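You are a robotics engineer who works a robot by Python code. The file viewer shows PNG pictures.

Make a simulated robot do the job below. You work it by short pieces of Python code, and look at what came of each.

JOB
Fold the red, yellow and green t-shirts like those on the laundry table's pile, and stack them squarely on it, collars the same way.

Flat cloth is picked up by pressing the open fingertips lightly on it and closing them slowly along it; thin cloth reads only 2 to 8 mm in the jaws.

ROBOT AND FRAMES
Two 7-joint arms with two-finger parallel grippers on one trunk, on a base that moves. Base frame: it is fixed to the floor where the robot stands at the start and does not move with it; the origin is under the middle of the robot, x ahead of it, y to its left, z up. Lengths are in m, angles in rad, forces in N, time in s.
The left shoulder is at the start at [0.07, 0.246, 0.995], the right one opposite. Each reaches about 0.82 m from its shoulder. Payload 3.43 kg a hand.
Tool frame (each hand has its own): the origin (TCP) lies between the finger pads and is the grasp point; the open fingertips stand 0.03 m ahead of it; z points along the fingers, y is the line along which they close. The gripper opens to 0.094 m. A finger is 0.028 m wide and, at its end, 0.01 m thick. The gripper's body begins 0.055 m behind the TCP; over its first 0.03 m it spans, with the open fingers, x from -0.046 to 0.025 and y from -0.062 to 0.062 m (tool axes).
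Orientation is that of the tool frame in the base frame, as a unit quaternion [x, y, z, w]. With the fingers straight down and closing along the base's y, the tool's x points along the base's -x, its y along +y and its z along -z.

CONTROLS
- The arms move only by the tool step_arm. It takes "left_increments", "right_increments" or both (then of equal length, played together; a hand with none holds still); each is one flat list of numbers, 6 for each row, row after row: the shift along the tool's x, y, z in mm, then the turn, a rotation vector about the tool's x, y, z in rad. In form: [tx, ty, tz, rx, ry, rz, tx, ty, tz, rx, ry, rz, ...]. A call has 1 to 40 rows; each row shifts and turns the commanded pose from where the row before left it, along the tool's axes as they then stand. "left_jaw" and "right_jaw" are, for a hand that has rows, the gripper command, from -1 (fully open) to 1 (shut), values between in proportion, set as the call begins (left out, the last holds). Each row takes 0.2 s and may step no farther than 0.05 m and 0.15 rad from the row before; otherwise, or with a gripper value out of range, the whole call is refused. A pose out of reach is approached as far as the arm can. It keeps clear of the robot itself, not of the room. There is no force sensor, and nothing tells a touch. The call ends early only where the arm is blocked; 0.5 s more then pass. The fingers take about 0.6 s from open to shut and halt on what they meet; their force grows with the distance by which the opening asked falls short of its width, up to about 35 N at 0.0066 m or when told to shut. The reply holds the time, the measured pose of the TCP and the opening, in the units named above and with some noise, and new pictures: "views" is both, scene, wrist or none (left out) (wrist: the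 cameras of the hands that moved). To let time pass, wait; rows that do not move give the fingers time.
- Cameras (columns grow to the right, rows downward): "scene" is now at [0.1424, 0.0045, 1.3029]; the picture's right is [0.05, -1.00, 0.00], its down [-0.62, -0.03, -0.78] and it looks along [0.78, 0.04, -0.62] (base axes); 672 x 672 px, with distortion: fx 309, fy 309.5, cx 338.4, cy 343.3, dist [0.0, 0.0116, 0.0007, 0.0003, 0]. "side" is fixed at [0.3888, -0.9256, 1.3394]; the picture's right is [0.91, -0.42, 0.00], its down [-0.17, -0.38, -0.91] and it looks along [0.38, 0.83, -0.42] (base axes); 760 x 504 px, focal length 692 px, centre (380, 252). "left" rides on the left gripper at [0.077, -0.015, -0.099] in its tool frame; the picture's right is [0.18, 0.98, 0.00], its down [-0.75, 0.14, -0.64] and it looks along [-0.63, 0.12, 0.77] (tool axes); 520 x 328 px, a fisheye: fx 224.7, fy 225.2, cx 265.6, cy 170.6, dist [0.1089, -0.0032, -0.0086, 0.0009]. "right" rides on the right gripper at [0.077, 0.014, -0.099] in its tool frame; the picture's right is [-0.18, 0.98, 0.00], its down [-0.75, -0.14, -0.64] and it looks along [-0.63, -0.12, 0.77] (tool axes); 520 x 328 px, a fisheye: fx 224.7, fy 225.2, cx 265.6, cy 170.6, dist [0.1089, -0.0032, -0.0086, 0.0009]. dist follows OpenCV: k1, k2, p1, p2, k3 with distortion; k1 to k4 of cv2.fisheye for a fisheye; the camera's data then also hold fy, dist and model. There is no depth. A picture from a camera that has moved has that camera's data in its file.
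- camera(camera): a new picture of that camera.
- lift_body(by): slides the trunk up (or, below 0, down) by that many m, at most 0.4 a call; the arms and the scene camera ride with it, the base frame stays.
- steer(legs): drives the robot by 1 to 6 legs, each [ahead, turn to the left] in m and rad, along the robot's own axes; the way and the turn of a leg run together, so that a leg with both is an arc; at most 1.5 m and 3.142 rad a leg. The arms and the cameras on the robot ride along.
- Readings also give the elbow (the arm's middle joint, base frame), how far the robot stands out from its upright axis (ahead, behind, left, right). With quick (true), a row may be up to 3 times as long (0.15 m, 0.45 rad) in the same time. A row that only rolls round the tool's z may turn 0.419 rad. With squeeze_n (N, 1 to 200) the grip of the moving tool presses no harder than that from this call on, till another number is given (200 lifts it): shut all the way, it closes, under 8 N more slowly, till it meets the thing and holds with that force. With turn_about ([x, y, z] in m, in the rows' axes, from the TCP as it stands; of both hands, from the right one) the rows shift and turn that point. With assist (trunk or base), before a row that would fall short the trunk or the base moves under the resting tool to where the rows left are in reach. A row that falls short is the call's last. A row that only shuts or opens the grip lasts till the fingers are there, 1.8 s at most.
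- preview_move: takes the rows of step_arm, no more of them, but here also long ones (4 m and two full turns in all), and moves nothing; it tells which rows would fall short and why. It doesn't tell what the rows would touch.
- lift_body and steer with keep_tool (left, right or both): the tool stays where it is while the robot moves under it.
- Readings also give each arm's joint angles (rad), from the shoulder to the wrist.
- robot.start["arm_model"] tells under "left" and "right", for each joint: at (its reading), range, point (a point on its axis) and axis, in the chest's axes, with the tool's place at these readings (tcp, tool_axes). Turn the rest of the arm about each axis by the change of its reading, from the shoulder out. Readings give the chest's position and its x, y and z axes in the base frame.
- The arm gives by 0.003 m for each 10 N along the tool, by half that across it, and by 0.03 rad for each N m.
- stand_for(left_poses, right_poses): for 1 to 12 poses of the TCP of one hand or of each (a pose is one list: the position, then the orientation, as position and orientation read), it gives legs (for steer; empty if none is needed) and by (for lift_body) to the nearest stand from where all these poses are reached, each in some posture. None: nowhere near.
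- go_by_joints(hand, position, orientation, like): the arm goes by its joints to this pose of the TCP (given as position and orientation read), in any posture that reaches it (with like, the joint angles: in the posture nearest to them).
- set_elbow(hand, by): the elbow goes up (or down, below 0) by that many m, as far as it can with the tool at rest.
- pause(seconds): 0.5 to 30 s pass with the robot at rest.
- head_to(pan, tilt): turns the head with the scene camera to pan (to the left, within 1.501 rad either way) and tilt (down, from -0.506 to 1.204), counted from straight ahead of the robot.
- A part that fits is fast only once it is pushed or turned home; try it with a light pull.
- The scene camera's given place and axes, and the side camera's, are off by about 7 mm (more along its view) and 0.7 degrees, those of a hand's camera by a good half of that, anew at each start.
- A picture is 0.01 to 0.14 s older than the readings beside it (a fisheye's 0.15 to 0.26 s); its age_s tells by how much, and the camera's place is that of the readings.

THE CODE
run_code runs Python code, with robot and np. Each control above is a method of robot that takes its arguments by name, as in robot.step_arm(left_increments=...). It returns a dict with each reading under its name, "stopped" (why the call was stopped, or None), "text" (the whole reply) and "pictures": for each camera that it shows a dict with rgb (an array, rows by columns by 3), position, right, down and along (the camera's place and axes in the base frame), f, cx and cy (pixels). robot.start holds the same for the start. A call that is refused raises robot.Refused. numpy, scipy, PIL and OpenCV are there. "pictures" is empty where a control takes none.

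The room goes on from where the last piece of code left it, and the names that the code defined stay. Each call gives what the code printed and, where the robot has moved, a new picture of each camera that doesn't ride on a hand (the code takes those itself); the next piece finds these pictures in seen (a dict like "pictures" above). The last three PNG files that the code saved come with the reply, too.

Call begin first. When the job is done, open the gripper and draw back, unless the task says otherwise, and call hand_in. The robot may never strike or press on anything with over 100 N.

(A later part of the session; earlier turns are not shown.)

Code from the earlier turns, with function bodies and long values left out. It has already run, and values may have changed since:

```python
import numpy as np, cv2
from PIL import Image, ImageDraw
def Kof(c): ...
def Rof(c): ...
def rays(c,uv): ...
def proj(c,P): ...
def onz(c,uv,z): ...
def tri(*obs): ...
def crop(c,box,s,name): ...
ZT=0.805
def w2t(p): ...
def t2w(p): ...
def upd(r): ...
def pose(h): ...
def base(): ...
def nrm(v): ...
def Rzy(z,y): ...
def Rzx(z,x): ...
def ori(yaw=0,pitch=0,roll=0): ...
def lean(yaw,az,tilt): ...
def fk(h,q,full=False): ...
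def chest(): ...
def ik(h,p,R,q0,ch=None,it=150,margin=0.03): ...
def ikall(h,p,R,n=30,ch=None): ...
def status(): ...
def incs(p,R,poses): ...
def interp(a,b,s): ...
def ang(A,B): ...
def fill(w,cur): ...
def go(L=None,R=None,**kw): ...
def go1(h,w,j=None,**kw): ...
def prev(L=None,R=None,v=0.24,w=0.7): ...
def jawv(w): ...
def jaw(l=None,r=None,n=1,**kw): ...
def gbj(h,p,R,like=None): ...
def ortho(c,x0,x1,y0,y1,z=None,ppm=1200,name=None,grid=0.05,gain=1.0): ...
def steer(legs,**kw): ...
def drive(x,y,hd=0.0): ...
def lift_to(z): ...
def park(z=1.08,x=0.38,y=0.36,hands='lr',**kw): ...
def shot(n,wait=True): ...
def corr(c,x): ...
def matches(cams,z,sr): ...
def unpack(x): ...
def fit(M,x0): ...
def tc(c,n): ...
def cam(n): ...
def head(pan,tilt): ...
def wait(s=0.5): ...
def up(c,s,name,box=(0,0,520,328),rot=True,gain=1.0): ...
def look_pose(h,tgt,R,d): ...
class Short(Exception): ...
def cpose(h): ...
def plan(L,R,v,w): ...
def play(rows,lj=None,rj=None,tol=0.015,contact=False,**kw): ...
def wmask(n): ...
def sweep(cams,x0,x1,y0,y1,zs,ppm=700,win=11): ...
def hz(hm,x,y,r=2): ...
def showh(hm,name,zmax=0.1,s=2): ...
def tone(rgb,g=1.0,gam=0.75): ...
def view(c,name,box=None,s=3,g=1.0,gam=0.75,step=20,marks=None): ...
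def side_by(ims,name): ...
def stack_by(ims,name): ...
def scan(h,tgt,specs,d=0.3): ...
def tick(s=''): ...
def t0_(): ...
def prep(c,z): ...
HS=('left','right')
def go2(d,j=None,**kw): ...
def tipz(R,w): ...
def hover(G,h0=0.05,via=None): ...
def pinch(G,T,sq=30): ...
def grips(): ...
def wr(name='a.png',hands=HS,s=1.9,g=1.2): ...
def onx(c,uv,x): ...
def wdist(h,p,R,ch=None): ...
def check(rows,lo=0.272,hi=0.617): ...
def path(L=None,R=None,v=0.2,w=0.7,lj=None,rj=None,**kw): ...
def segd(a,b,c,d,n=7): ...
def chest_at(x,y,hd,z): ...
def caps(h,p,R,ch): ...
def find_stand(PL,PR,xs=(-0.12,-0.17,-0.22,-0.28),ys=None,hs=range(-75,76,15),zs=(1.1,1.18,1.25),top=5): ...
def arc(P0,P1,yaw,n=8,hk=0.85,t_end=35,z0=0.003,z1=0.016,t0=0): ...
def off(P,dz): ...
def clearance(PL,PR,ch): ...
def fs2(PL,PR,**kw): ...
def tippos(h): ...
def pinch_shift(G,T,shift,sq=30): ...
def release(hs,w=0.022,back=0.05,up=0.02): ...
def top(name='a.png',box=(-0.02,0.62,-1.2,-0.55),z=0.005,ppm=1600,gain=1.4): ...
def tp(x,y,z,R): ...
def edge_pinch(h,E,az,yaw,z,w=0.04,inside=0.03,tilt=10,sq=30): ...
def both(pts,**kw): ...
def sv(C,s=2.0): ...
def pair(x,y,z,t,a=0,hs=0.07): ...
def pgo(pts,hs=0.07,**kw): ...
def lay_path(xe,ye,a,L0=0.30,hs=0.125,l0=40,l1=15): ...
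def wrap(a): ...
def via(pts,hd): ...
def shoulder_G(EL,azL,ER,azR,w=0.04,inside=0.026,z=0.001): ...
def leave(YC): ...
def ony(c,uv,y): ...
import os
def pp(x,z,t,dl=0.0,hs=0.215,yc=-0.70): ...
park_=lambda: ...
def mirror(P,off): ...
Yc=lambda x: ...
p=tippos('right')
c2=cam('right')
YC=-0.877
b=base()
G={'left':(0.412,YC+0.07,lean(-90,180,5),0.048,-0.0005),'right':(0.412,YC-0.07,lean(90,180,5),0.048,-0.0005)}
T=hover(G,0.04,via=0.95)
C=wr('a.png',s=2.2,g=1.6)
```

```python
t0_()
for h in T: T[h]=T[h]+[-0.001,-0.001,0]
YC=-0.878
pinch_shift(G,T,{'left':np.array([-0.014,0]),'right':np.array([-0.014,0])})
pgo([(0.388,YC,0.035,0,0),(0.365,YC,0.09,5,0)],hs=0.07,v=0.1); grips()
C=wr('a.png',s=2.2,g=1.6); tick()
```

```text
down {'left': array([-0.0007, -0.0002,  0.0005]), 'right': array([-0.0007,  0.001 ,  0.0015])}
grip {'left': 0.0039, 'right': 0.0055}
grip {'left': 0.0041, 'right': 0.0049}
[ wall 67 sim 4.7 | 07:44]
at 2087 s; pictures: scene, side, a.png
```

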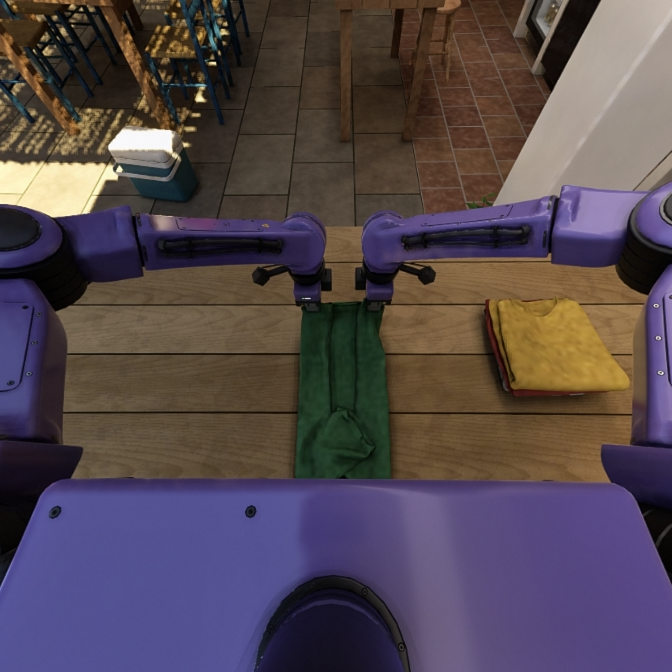

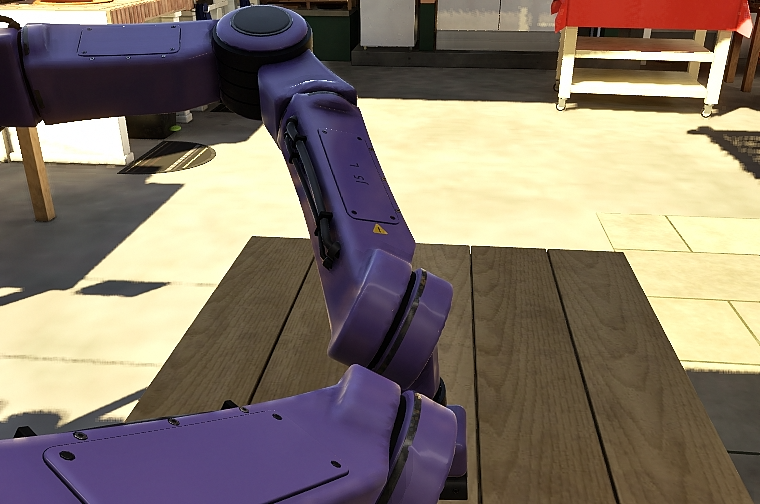

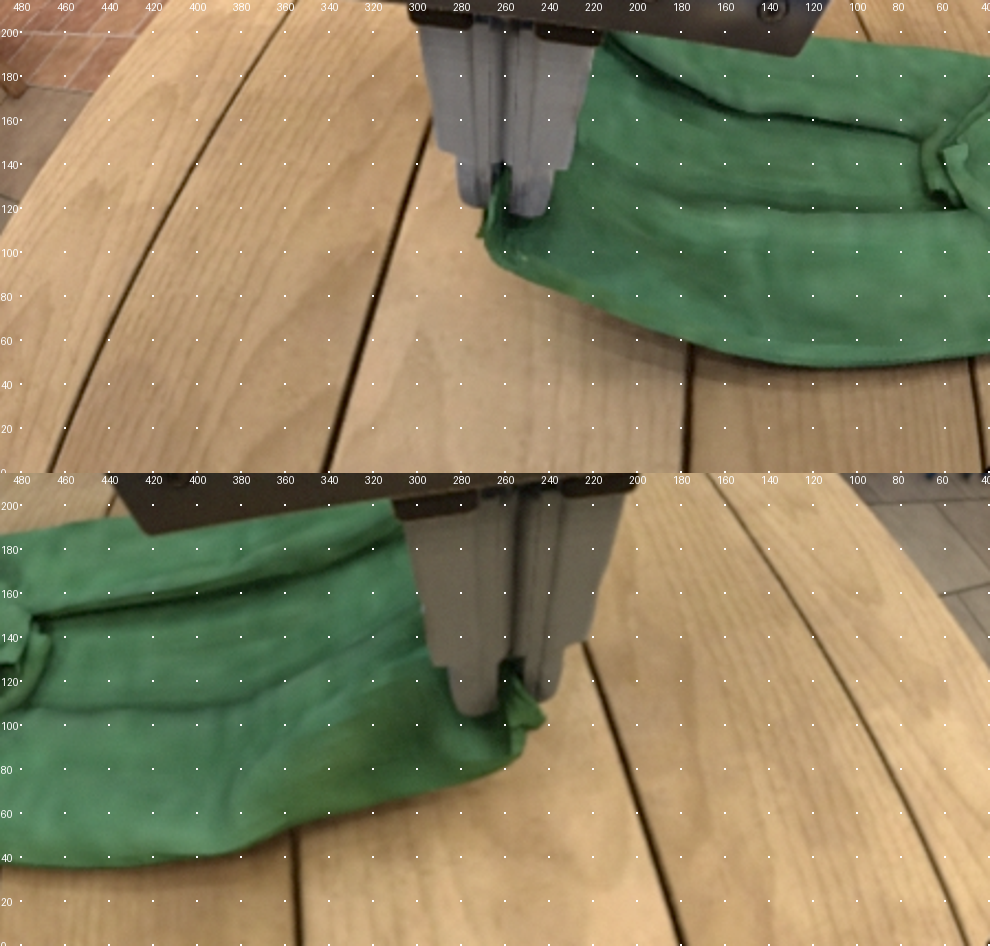

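```python
t0_()
pgo([(0.305,YC,0.15,12,0)],hs=0.07,v=0.12)
steer([[-0.245,0]]); print(base(),tippos('left'),tippos('right'))
pgo([(0.025,YC,0.115,30,0),(-0.005,YC,0.07,45,0),(-0.024,YC,0.024,58,0)],hs=0.07,v=0.1); grips()
c=top('a.png',box=(-0.12,0.32,-1.08,-0.68),z=0.02,ppm=2000,gain=1.8); C=wr('b.png',s=2.2,g=1.6); tick()
```

```text
[-0.3931 -0.8762  0.005 ] [ 0.0621 -0.8086  0.95  ] [ 0.061  -0.9499  0.9485]
grip {'left': 0.0041, 'right': 0.0049}
[ wall 111 sim 6.4 | 07:47]
at 2094 s; pictures: scene, side, a.png, b.png
```

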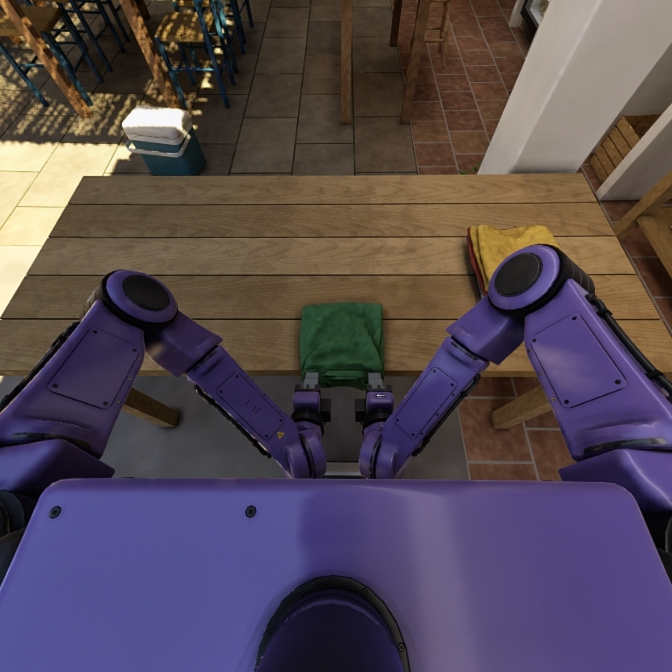

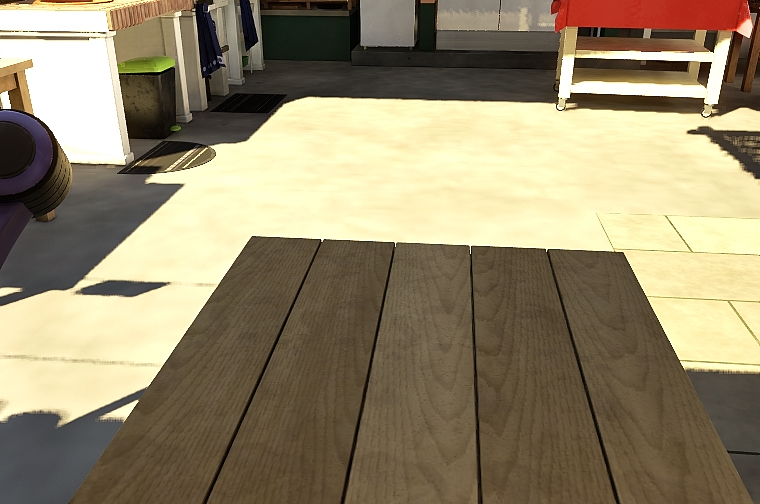

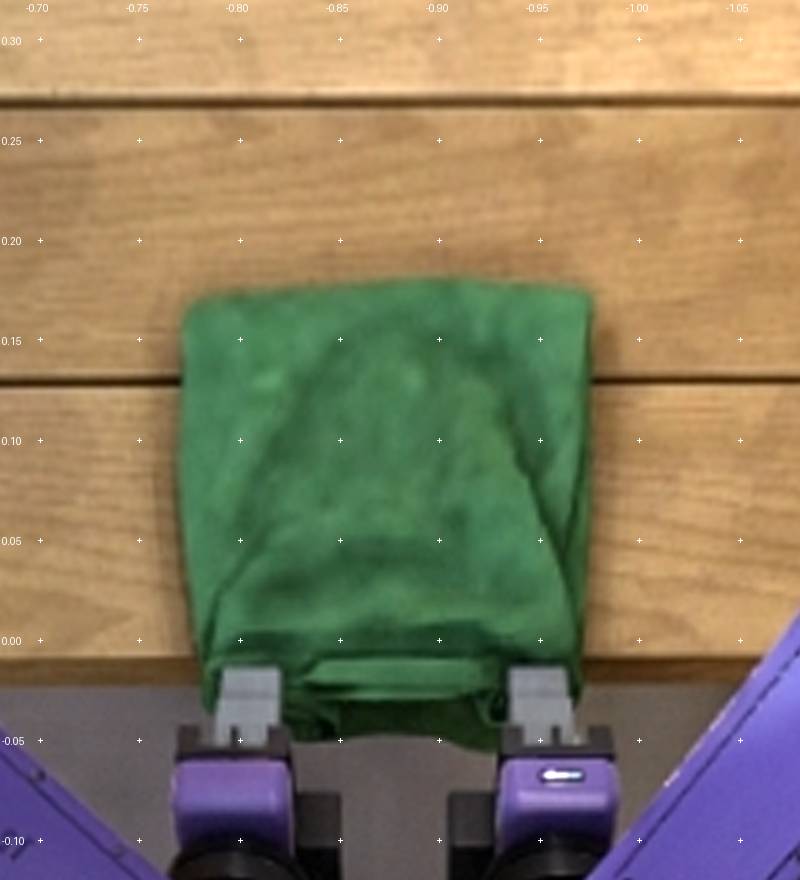

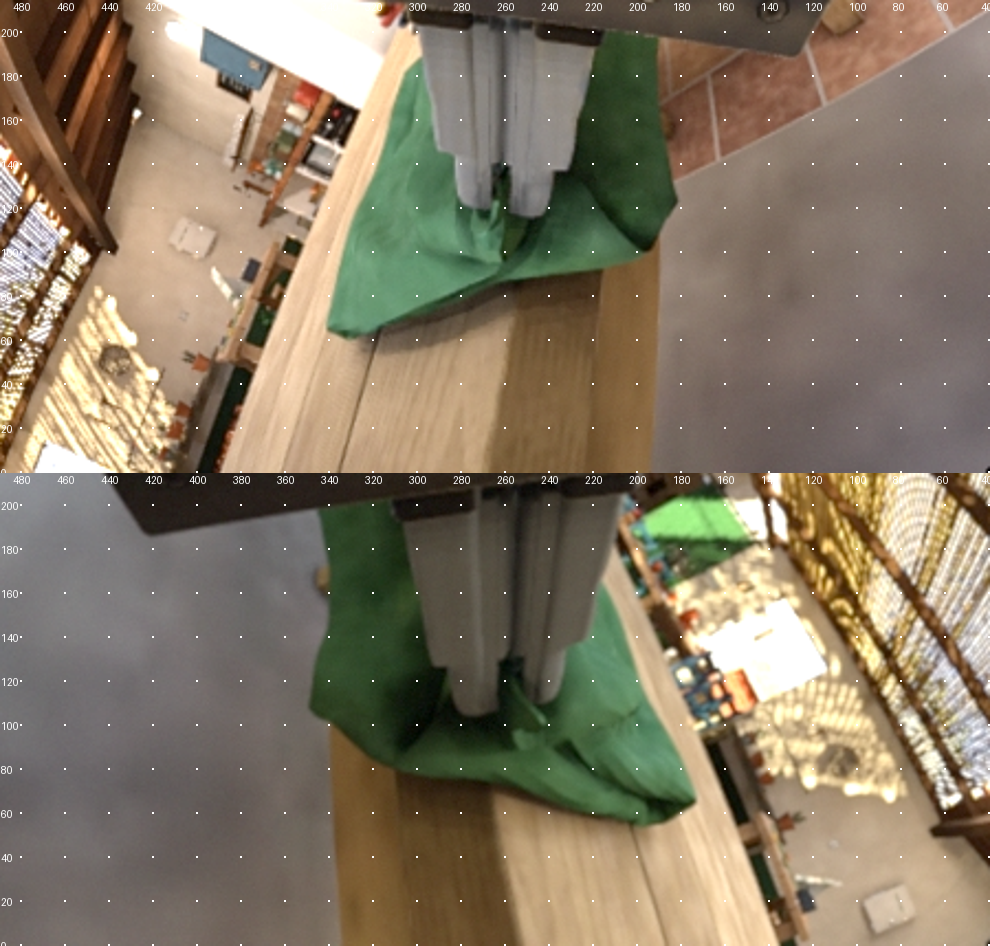

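```python
t0_()
jaw(l=jawv(0.022),r=jawv(0.022),n=2)
pgo([(-0.045,YC,0.035,55,0)],hs=0.07,v=0.06)
steer([[-0.19,0]]); print(base(),tippos('left'),tippos('right'))
c=top('a.png',box=(-0.12,0.32,-1.08,-0.68),z=0.02,ppm=2000,gain=1.8); C=wr('b.png',s=2.2,g=1.6); view(c,'c.png',box=(270,220,420,360),s=7,g=2.0); tick()
```

```text
[-0.5853 -0.8764  0.003 ] [-0.2362 -0.8085  0.8348] [-0.2359 -0.9501  0.8356]
[ wall 47 sim 4.0 | 07:48]
at 2098 s; pictures: scene, side, a.png, b.png, c.png
```

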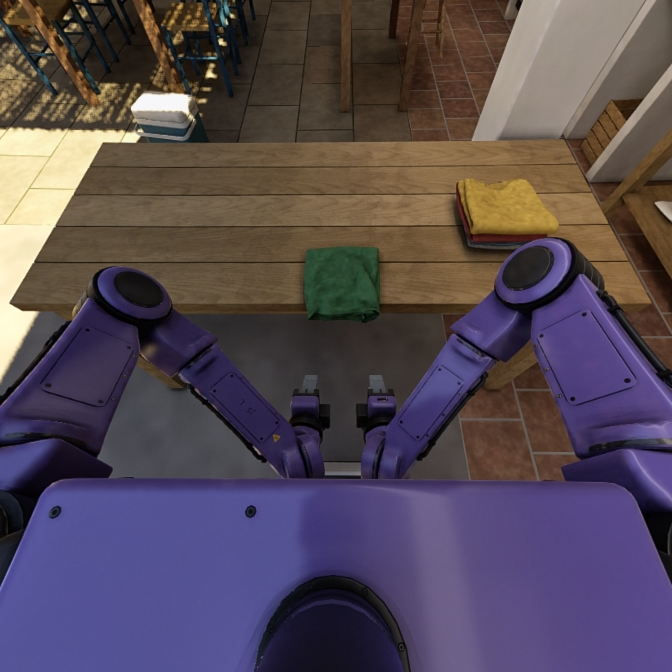

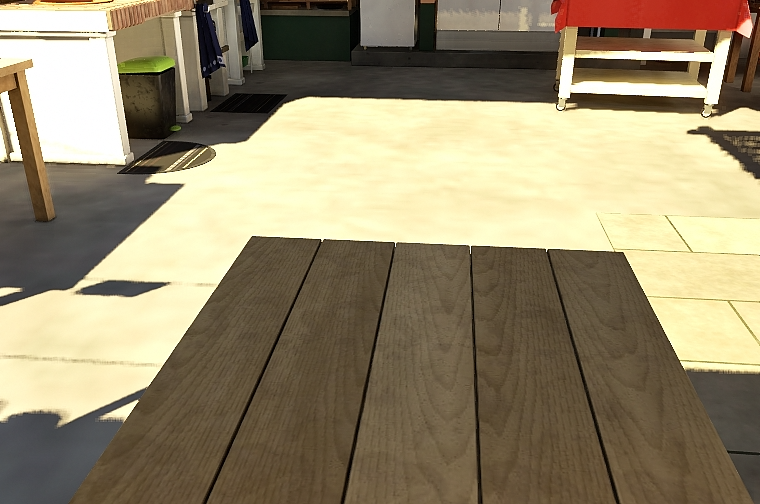

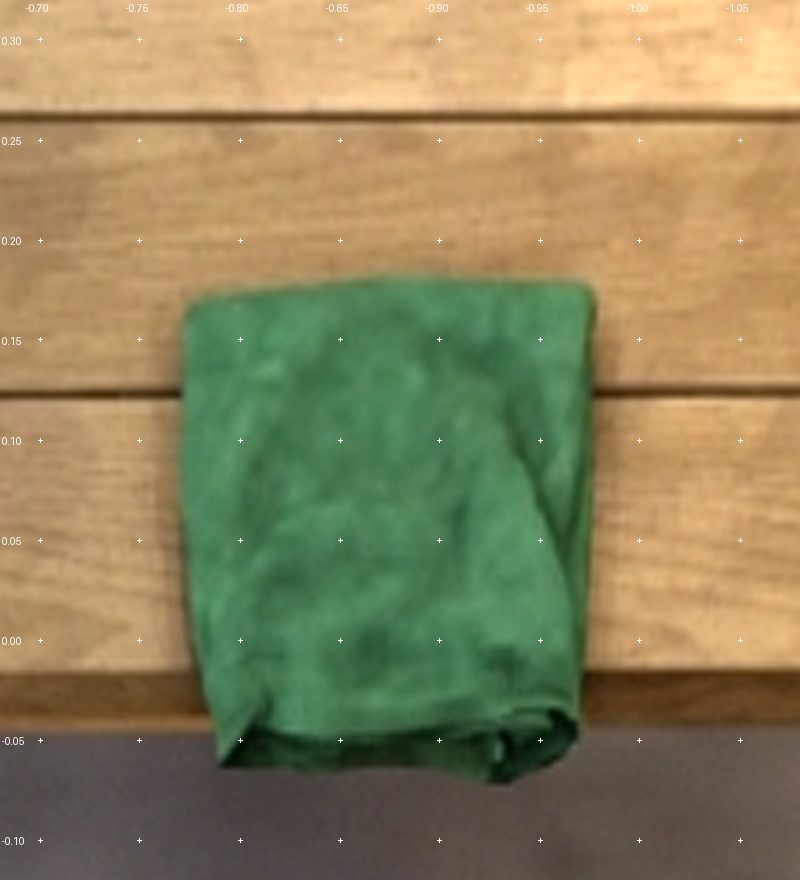

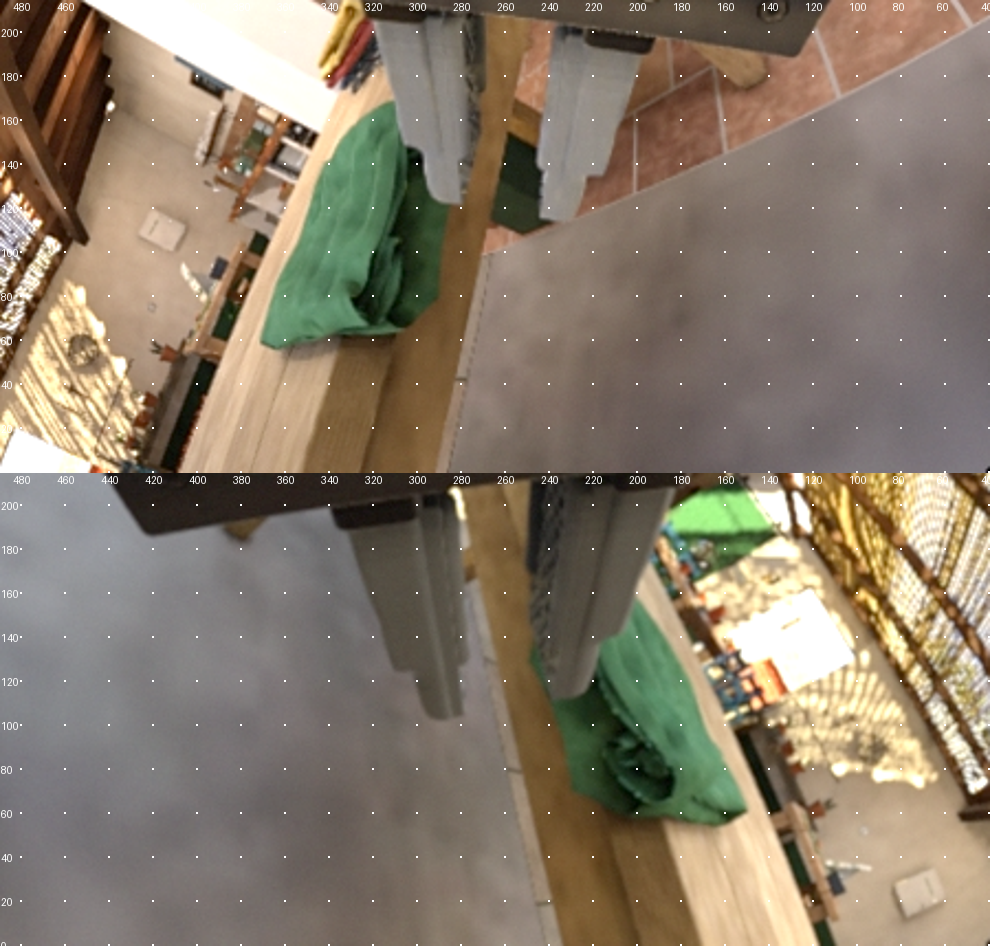

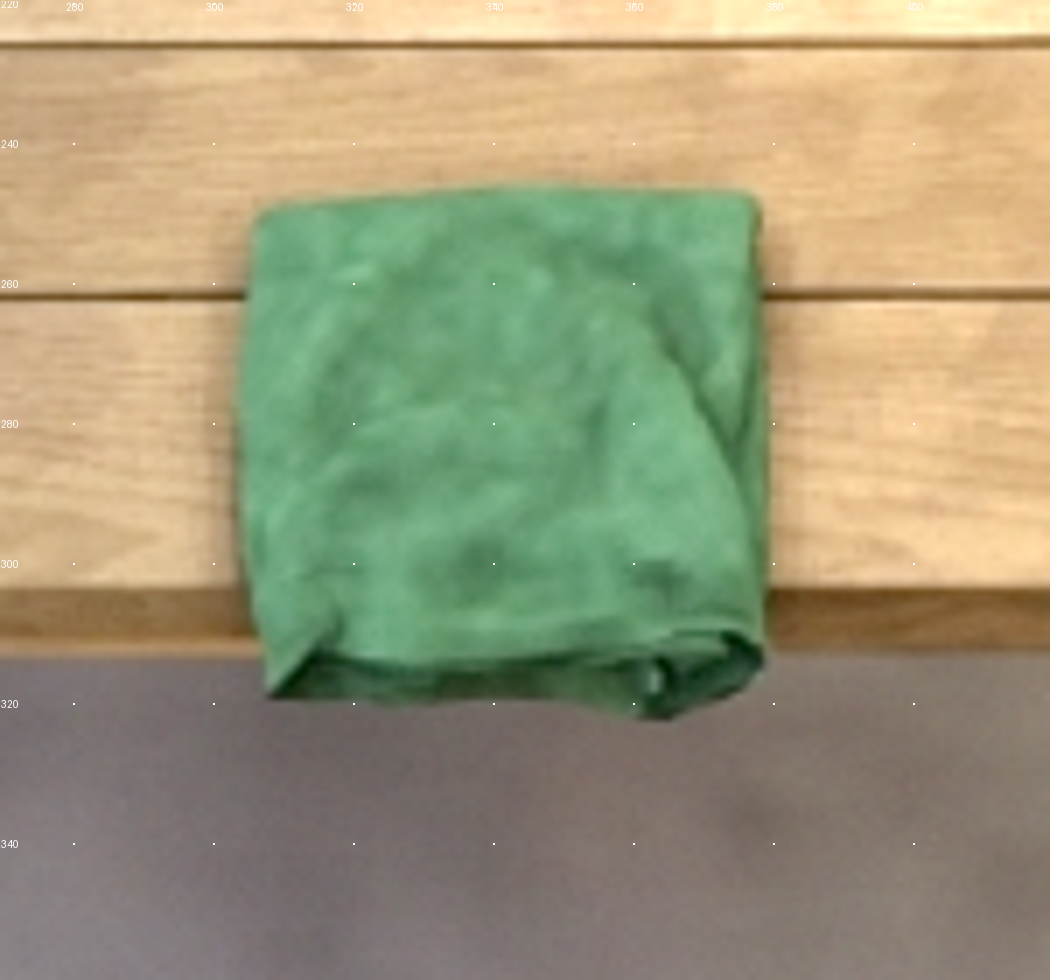

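```python
t0_()
P=[pair(*p,hs=0.07) for p in [(-0.15,YC,0.02,70,0),(-0.085,YC,-0.006,90,0),(-0.008,YC,-0.007,90,0)]]
print([(round(wdist('left',*p[0]),3),round(wdist('right',*p[1]),3)) for p in P], clearance([p[0] for p in P],[p[1] for p in P],chest()))
pgo([(-0.15,YC,0.02,70,0),(-0.085,YC,-0.006,90,0)],hs=0.07,v=0.12,lj=-1,rj=-1); wait(0.5)
C=wr('b.png',s=2.4,g=1.6); status(); tick()
```

```text
[(np.float64(0.404), np.float64(0.4)), (np.float64(0.509), np.float64(0.505)), (np.float64(0.546), np.float64(0.542))] (np.float64(0.035999999999999914), np.float64(0.06593167464744931))
L [-0.1149 -0.8091  0.7936] z [ 1. -0. -0.] y [0. 0. 1.] grip 0.0939 q [ 1.19 -0.05  0.48  1.44 -2.47 -2.26  1.89] elb [-0.26 -0.65  1.09]
R [-0.1144 -0.9465  0.7924] z [ 1. -0.  0.] y [ 0. -0. -1.] grip 0.0939 q [ 1.21 -0.06  0.44  1.46 -2.4  -2.28  1.95] elb [-0.25 -1.09  1.09]
base [-0.5852 -0.8765  0.003 ] chest z 1.2188 t 2100.3
[ wall 6 sim 2.7 | 07:48]
at 2100 s; pictures: scene, side, b.png
```

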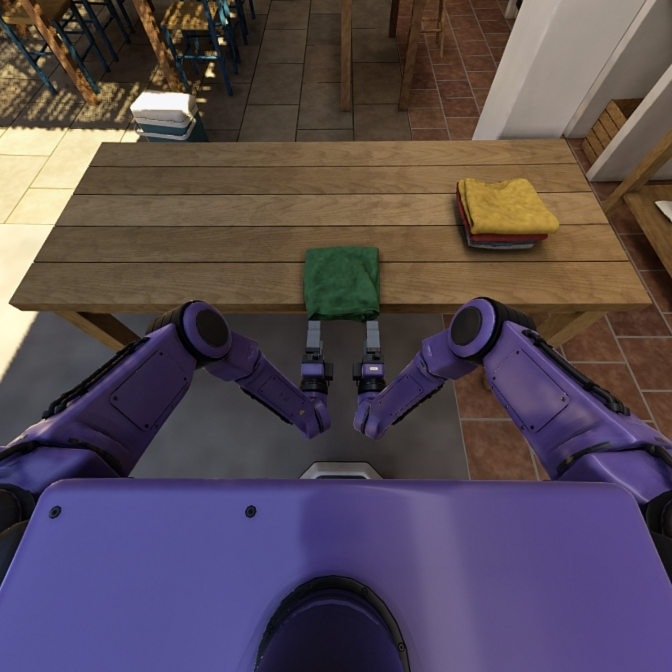

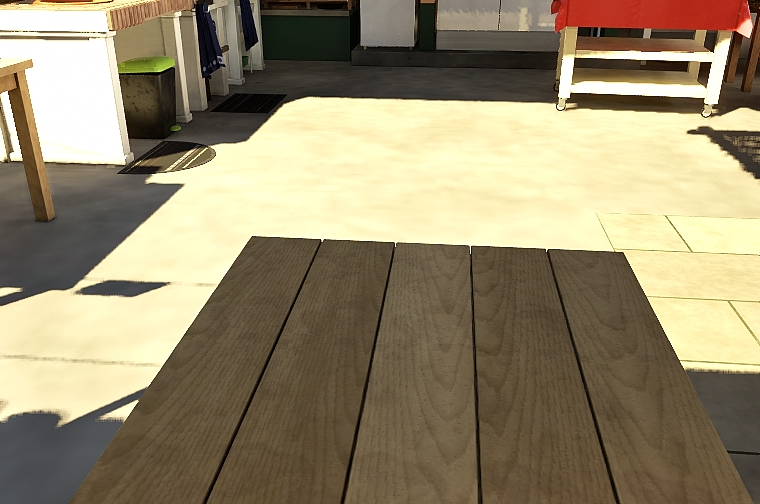

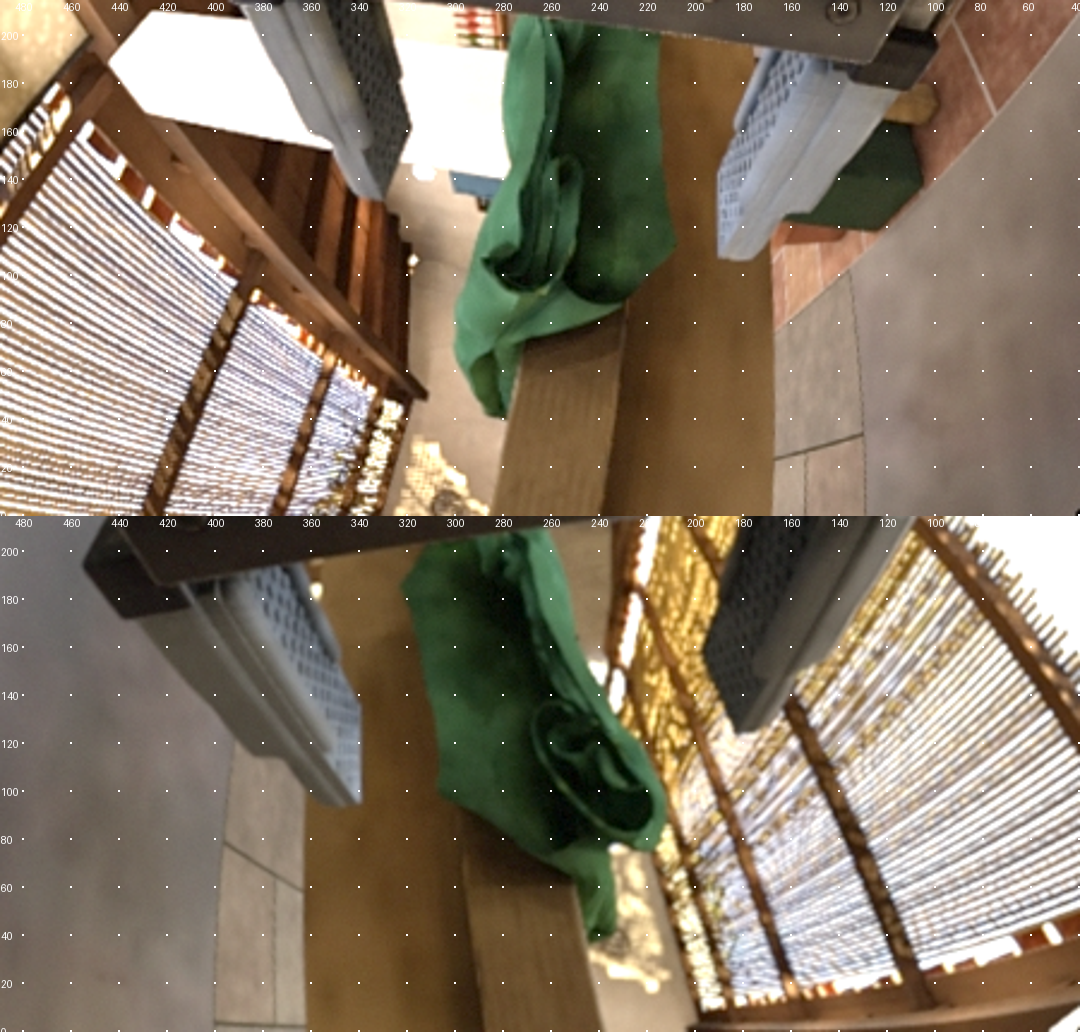

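```python
cs=cam('scene')
print('left collar pt',tri((C['left'],(208,113)),(C['right'],(322,185))))
for nm,cc,uv,y in [('Lpt',C['left'],(208,113),-0.828),('Lshoulder',C['left'],(228,89),-0.792),('Rpt',C['right'],(307,100),-0.935),('Rshoulder',C['right'],(262,72),-0.968),('Lhem',C['left'],(262,93),-0.79),('Rhem',C['right'],(222,77),-0.965)]:
    print(nm,ony(cc,uv,y)-[0,0,ZT])
```

```text
left collar pt (array([-0.0217, -0.8294,  0.7471]), [0.00041616857669596883, 0.00041616857669621874])
Lpt [[-0.0244 -0.828  -0.0515]]
Lshoulder [[-0.0501 -0.792  -0.0323]]
Rpt [[-0.0236 -0.935  -0.0434]]
Rshoulder [[-0.0324 -0.968  -0.0107]]
Lhem [[-0.0523 -0.79   -0.0061]]
Rhem [[-0.0099 -0.965   0.0258]]
at 2100 s; pictures: none, as the robot has not moved
```

```python
t0_()
def lr(xl,zl,xr,zr,t=90): return pair(xl,YC,zl,t,0,hs=0.07)[0],pair(xr,YC,zr,t,0,hs=0.07)[1]
P=[lr(-0.06,-0.010,-0.06,-0.007),lr(-0.008,-0.010,-0.008,-0.007)]
path(L=[p[0] for p in P],R=[p[1] for p in P],v=0.07); C1={h:cam(h) for h in HS}
rows={'left':[],'right':[]}
for x,z in [(-0.009,-0.006),(-0.012,-0.002),(-0.015,0.002),(-0.017,0.005),(-0.018,0.006),(-0.018,0.006),(-0.018,0.006),(-0.018,0.006)]:
    a_,b_=lr(x,z,x,z); rows['left'].append(a_); rows['right'].append(b_)
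play(rows,lj=1,rj=1,squeeze_n=30); wait(0.5); grips()
stack_by([view(C1[h],None,s=2.0,g=1.6) for h in HS],'a.png'); C=wr('b.png',s=2.4,g=1.6)
c=top('c.png',box=(-0.12,0.32,-1.08,-0.68),z=0.02,ppm=2000,gain=1.8); tick()
```

```text
grip {'left': 0.0077, 'right': 0.0091}
[ wall 55 sim 4.5 | 07:50]
at 2105 s; pictures: scene, side, a.png, b.png, c.png
```

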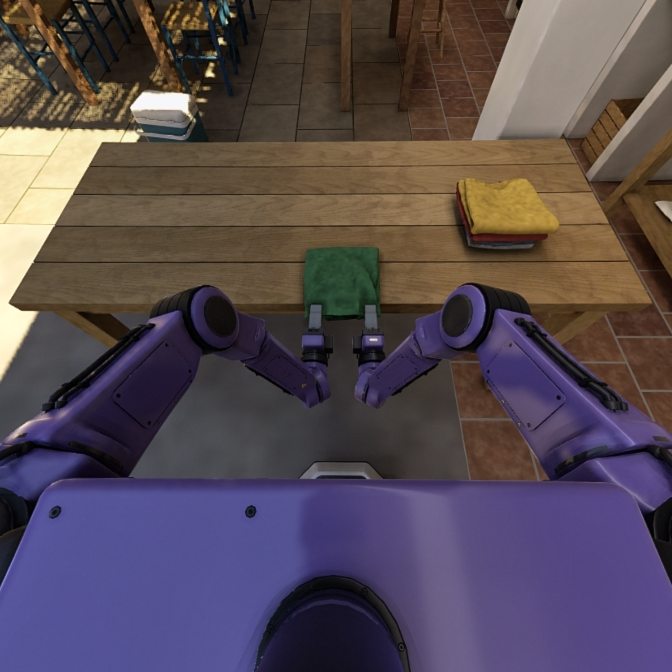

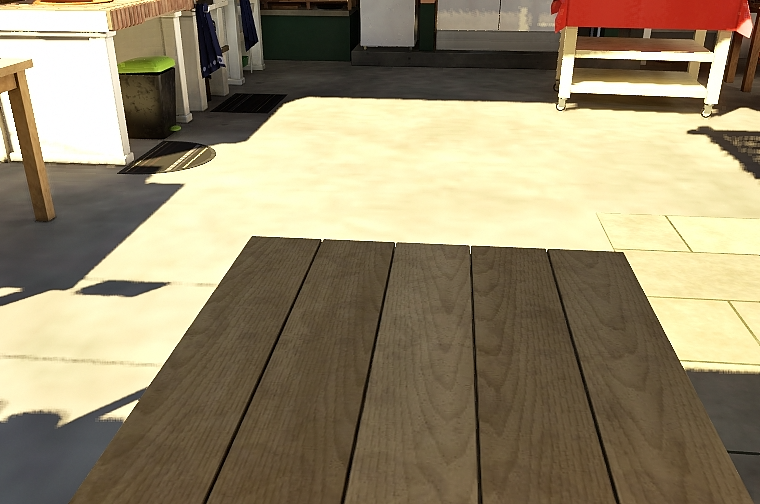

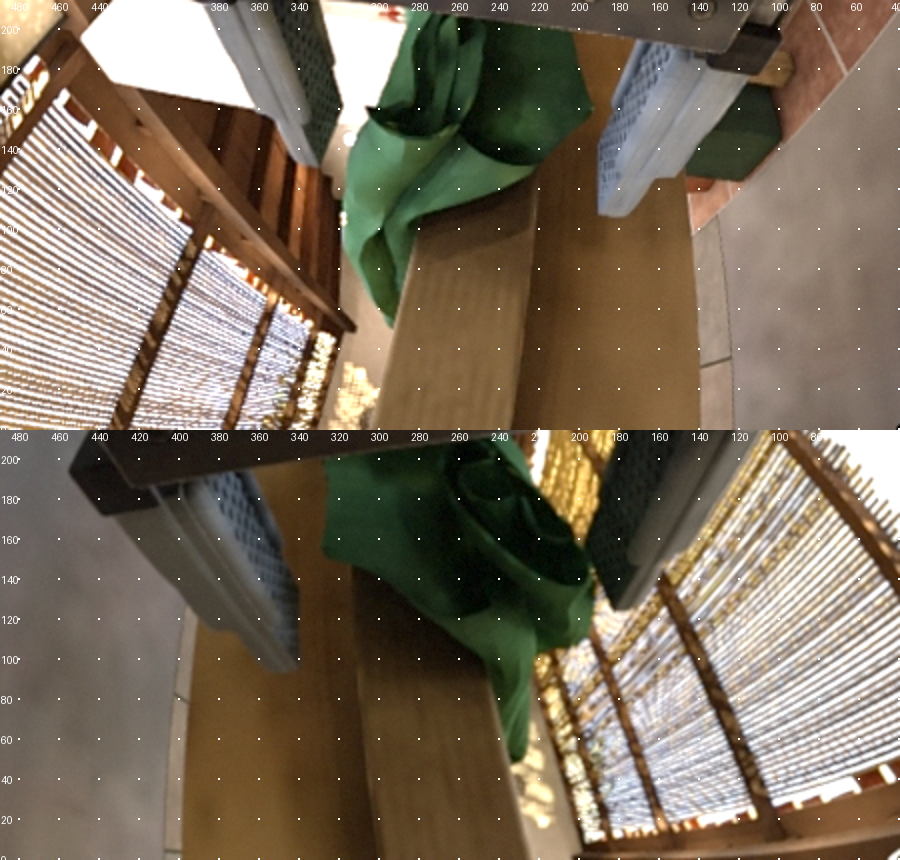

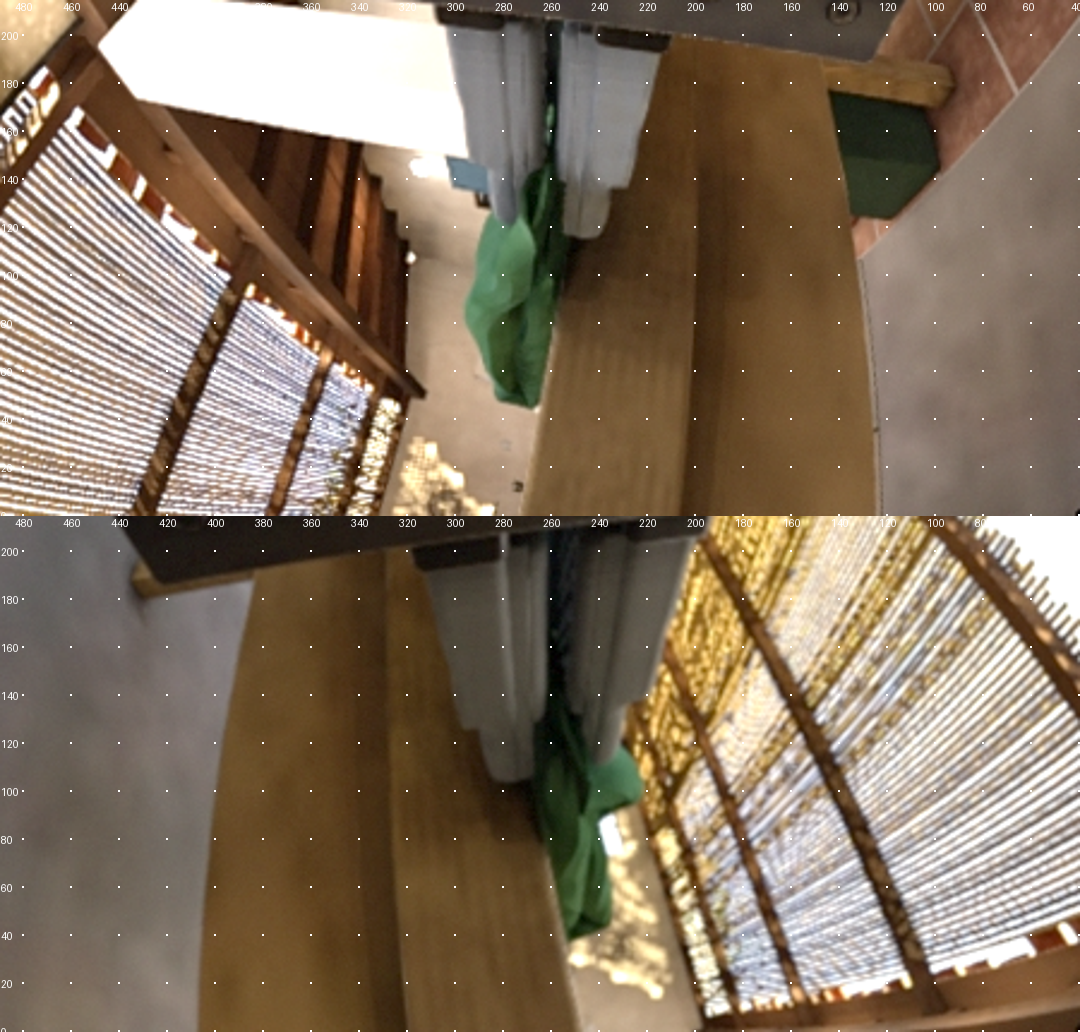

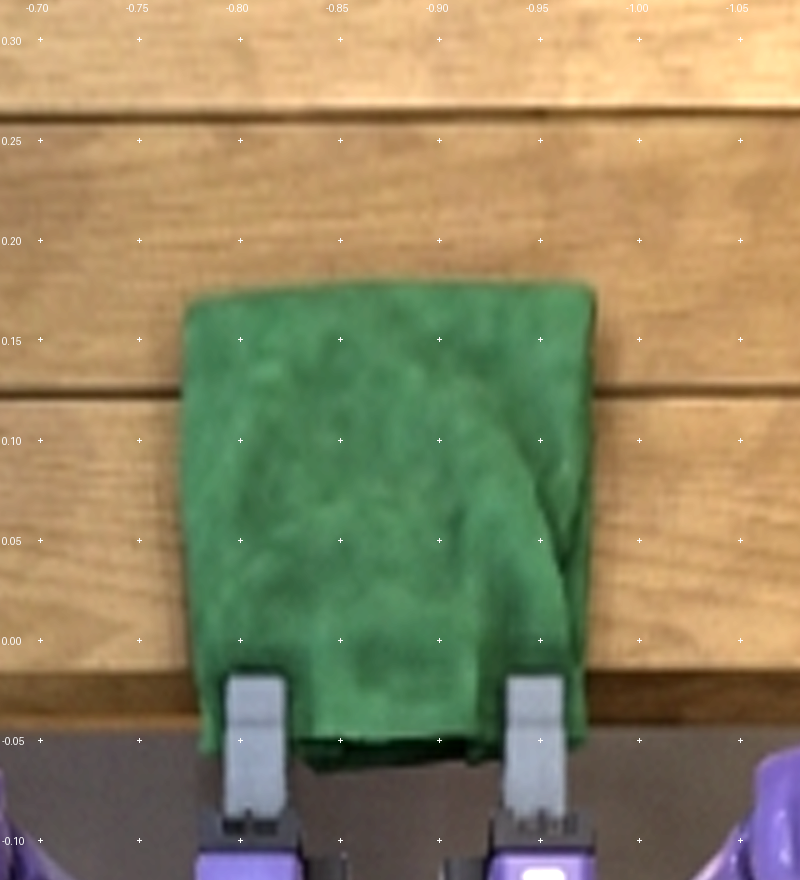

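```python
t0_()
LP=[(-0.02,YC,0.06,75,0),(0,YC,0.14,48,0),(0.03,YC,0.22,22,0),(0.04,YC,0.30,0,0)]
P=[pair(*p,hs=0.07) for p in LP]; print([(round(wdist('left',*p[0]),3),round(wdist('right',*p[1]),3)) for p in P])
pgo(LP,hs=0.07,v=0.1); wait(0.5); grips()
c=cam('scene'); view(c,'a.png',box=(260,150,430,320),s=6,g=2.2); C=wr('b.png',s=2.0,g=1.6); tick()
```

```text
[(np.float64(0.451), np.float64(0.448)), (np.float64(0.417), np.float64(0.412)), (np.float64(0.497), np.float64(0.492)), (np.float64(0.593), np.float64(0.589))]
grip {'left': 0.0071, 'right': 0.0072}
[ wall 114 sim 5.6 | 07:52]
at 2110 s; pictures: scene, side, a.png, b.png
```

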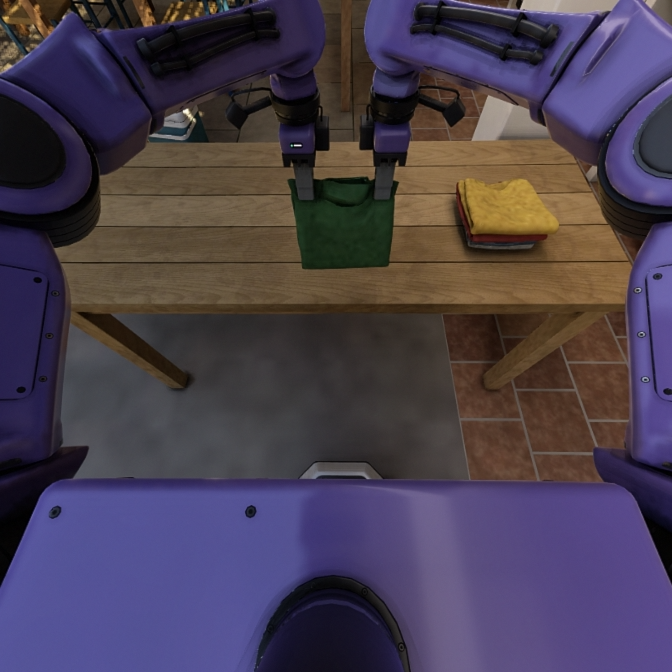

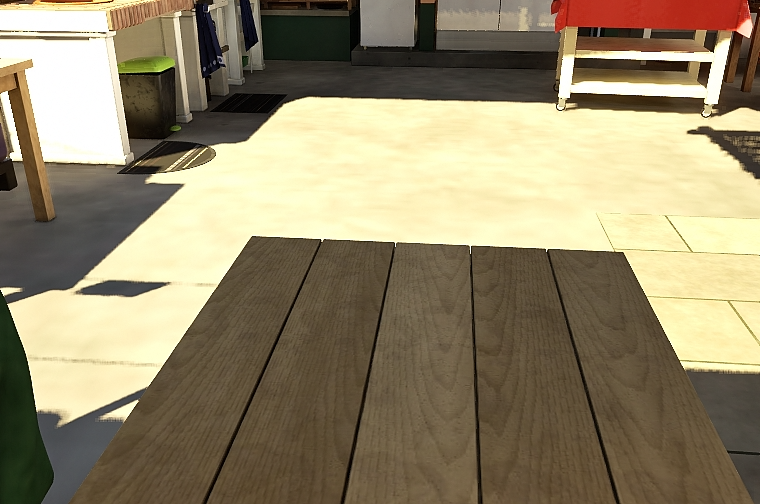

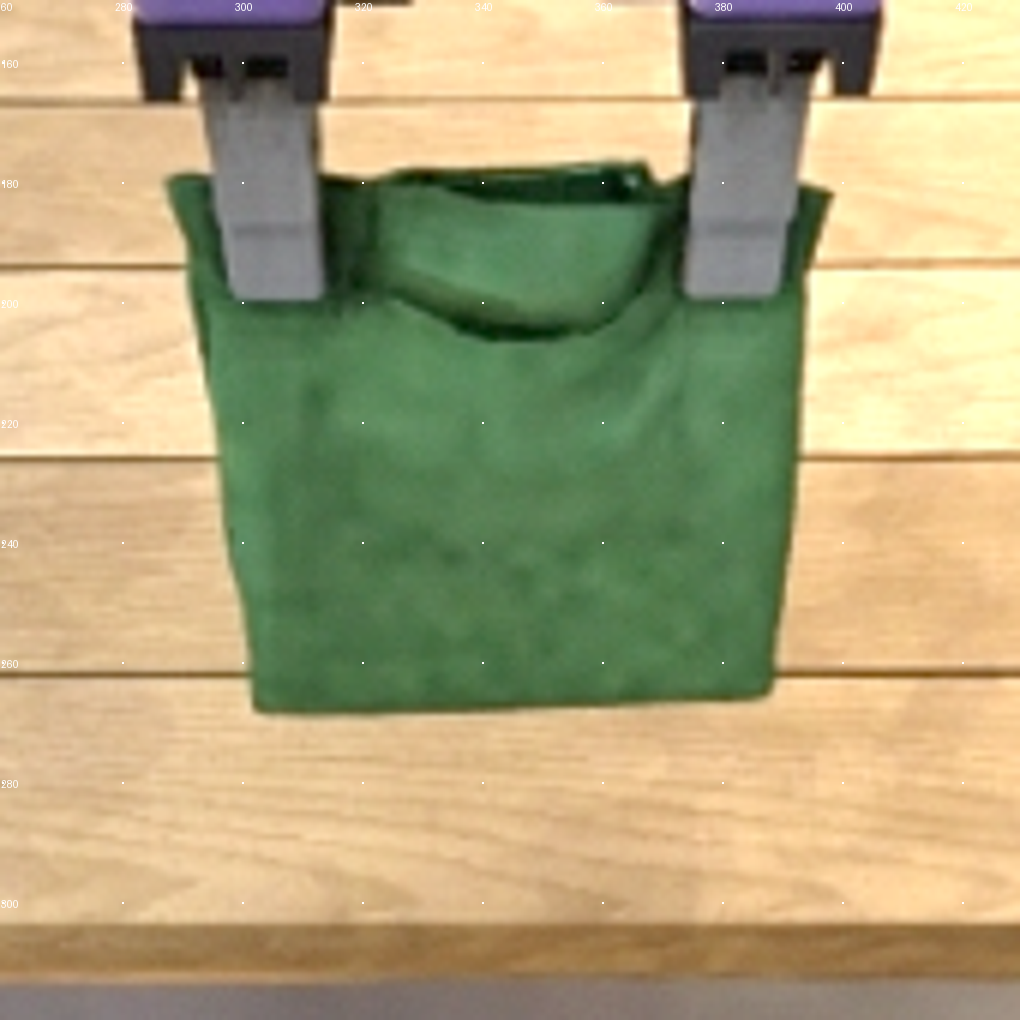

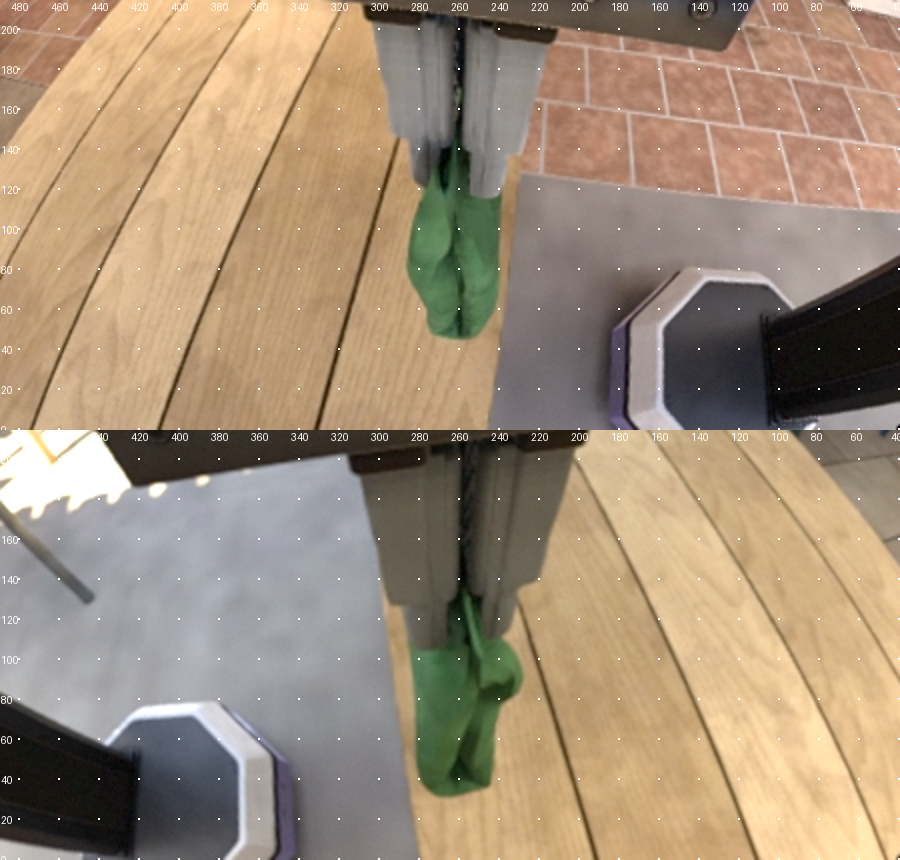

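```python
t0_()
pgo([(-0.05,YC,0.35,0,0),(-0.19,YC,0.39,0,0)],hs=0.0705,v=0.1); grips()
lift_to(1.195); print(tippos('left'),tippos('right'))
via([(-0.30,-1.315)],0); grips(); status()
c=cam('scene'); view(c,'a.png',box=(220,180,470,430),s=4,g=1.6); tick()
```

```text
grip {'left': 0.0071, 'right': 0.0072}
[-0.1912 -0.8084  1.1669] [-0.1893 -0.946   1.1669]
legs [[0.0, -0.997], [0.523, 0.0], [0.0, 0.994]]
base [-0.2965 -1.3086  0.015 ]
grip {'left': 0.0071, 'right': 0.0071}
L [ 0.0975 -1.2382  1.1956] z [-0. -0. -1.] y [ 1.    0.01 -0.  ] grip 0.0071 q [ 2.64  0.44  1.    1.88 -0.17 -1.65 -0.02] elb [-0.08 -0.96  1.43]
R [ 0.0992 -1.3749  1.1952] z [-0.01  0.   -1.  ] y [-1.   -0.01  0.01] grip 0.0071 q [ 2.69  0.44  0.95  1.9  -0.14 -1.62 -0.06] elb [-0.08 -1.65  1.43]
base [-0.2965 -1.3086  0.015 ] chest z 1.1953 t 2123.8
[ wall 224 sim 13.4 | 07:56]
at 2124 s; pictures: scene, side, a.png
```

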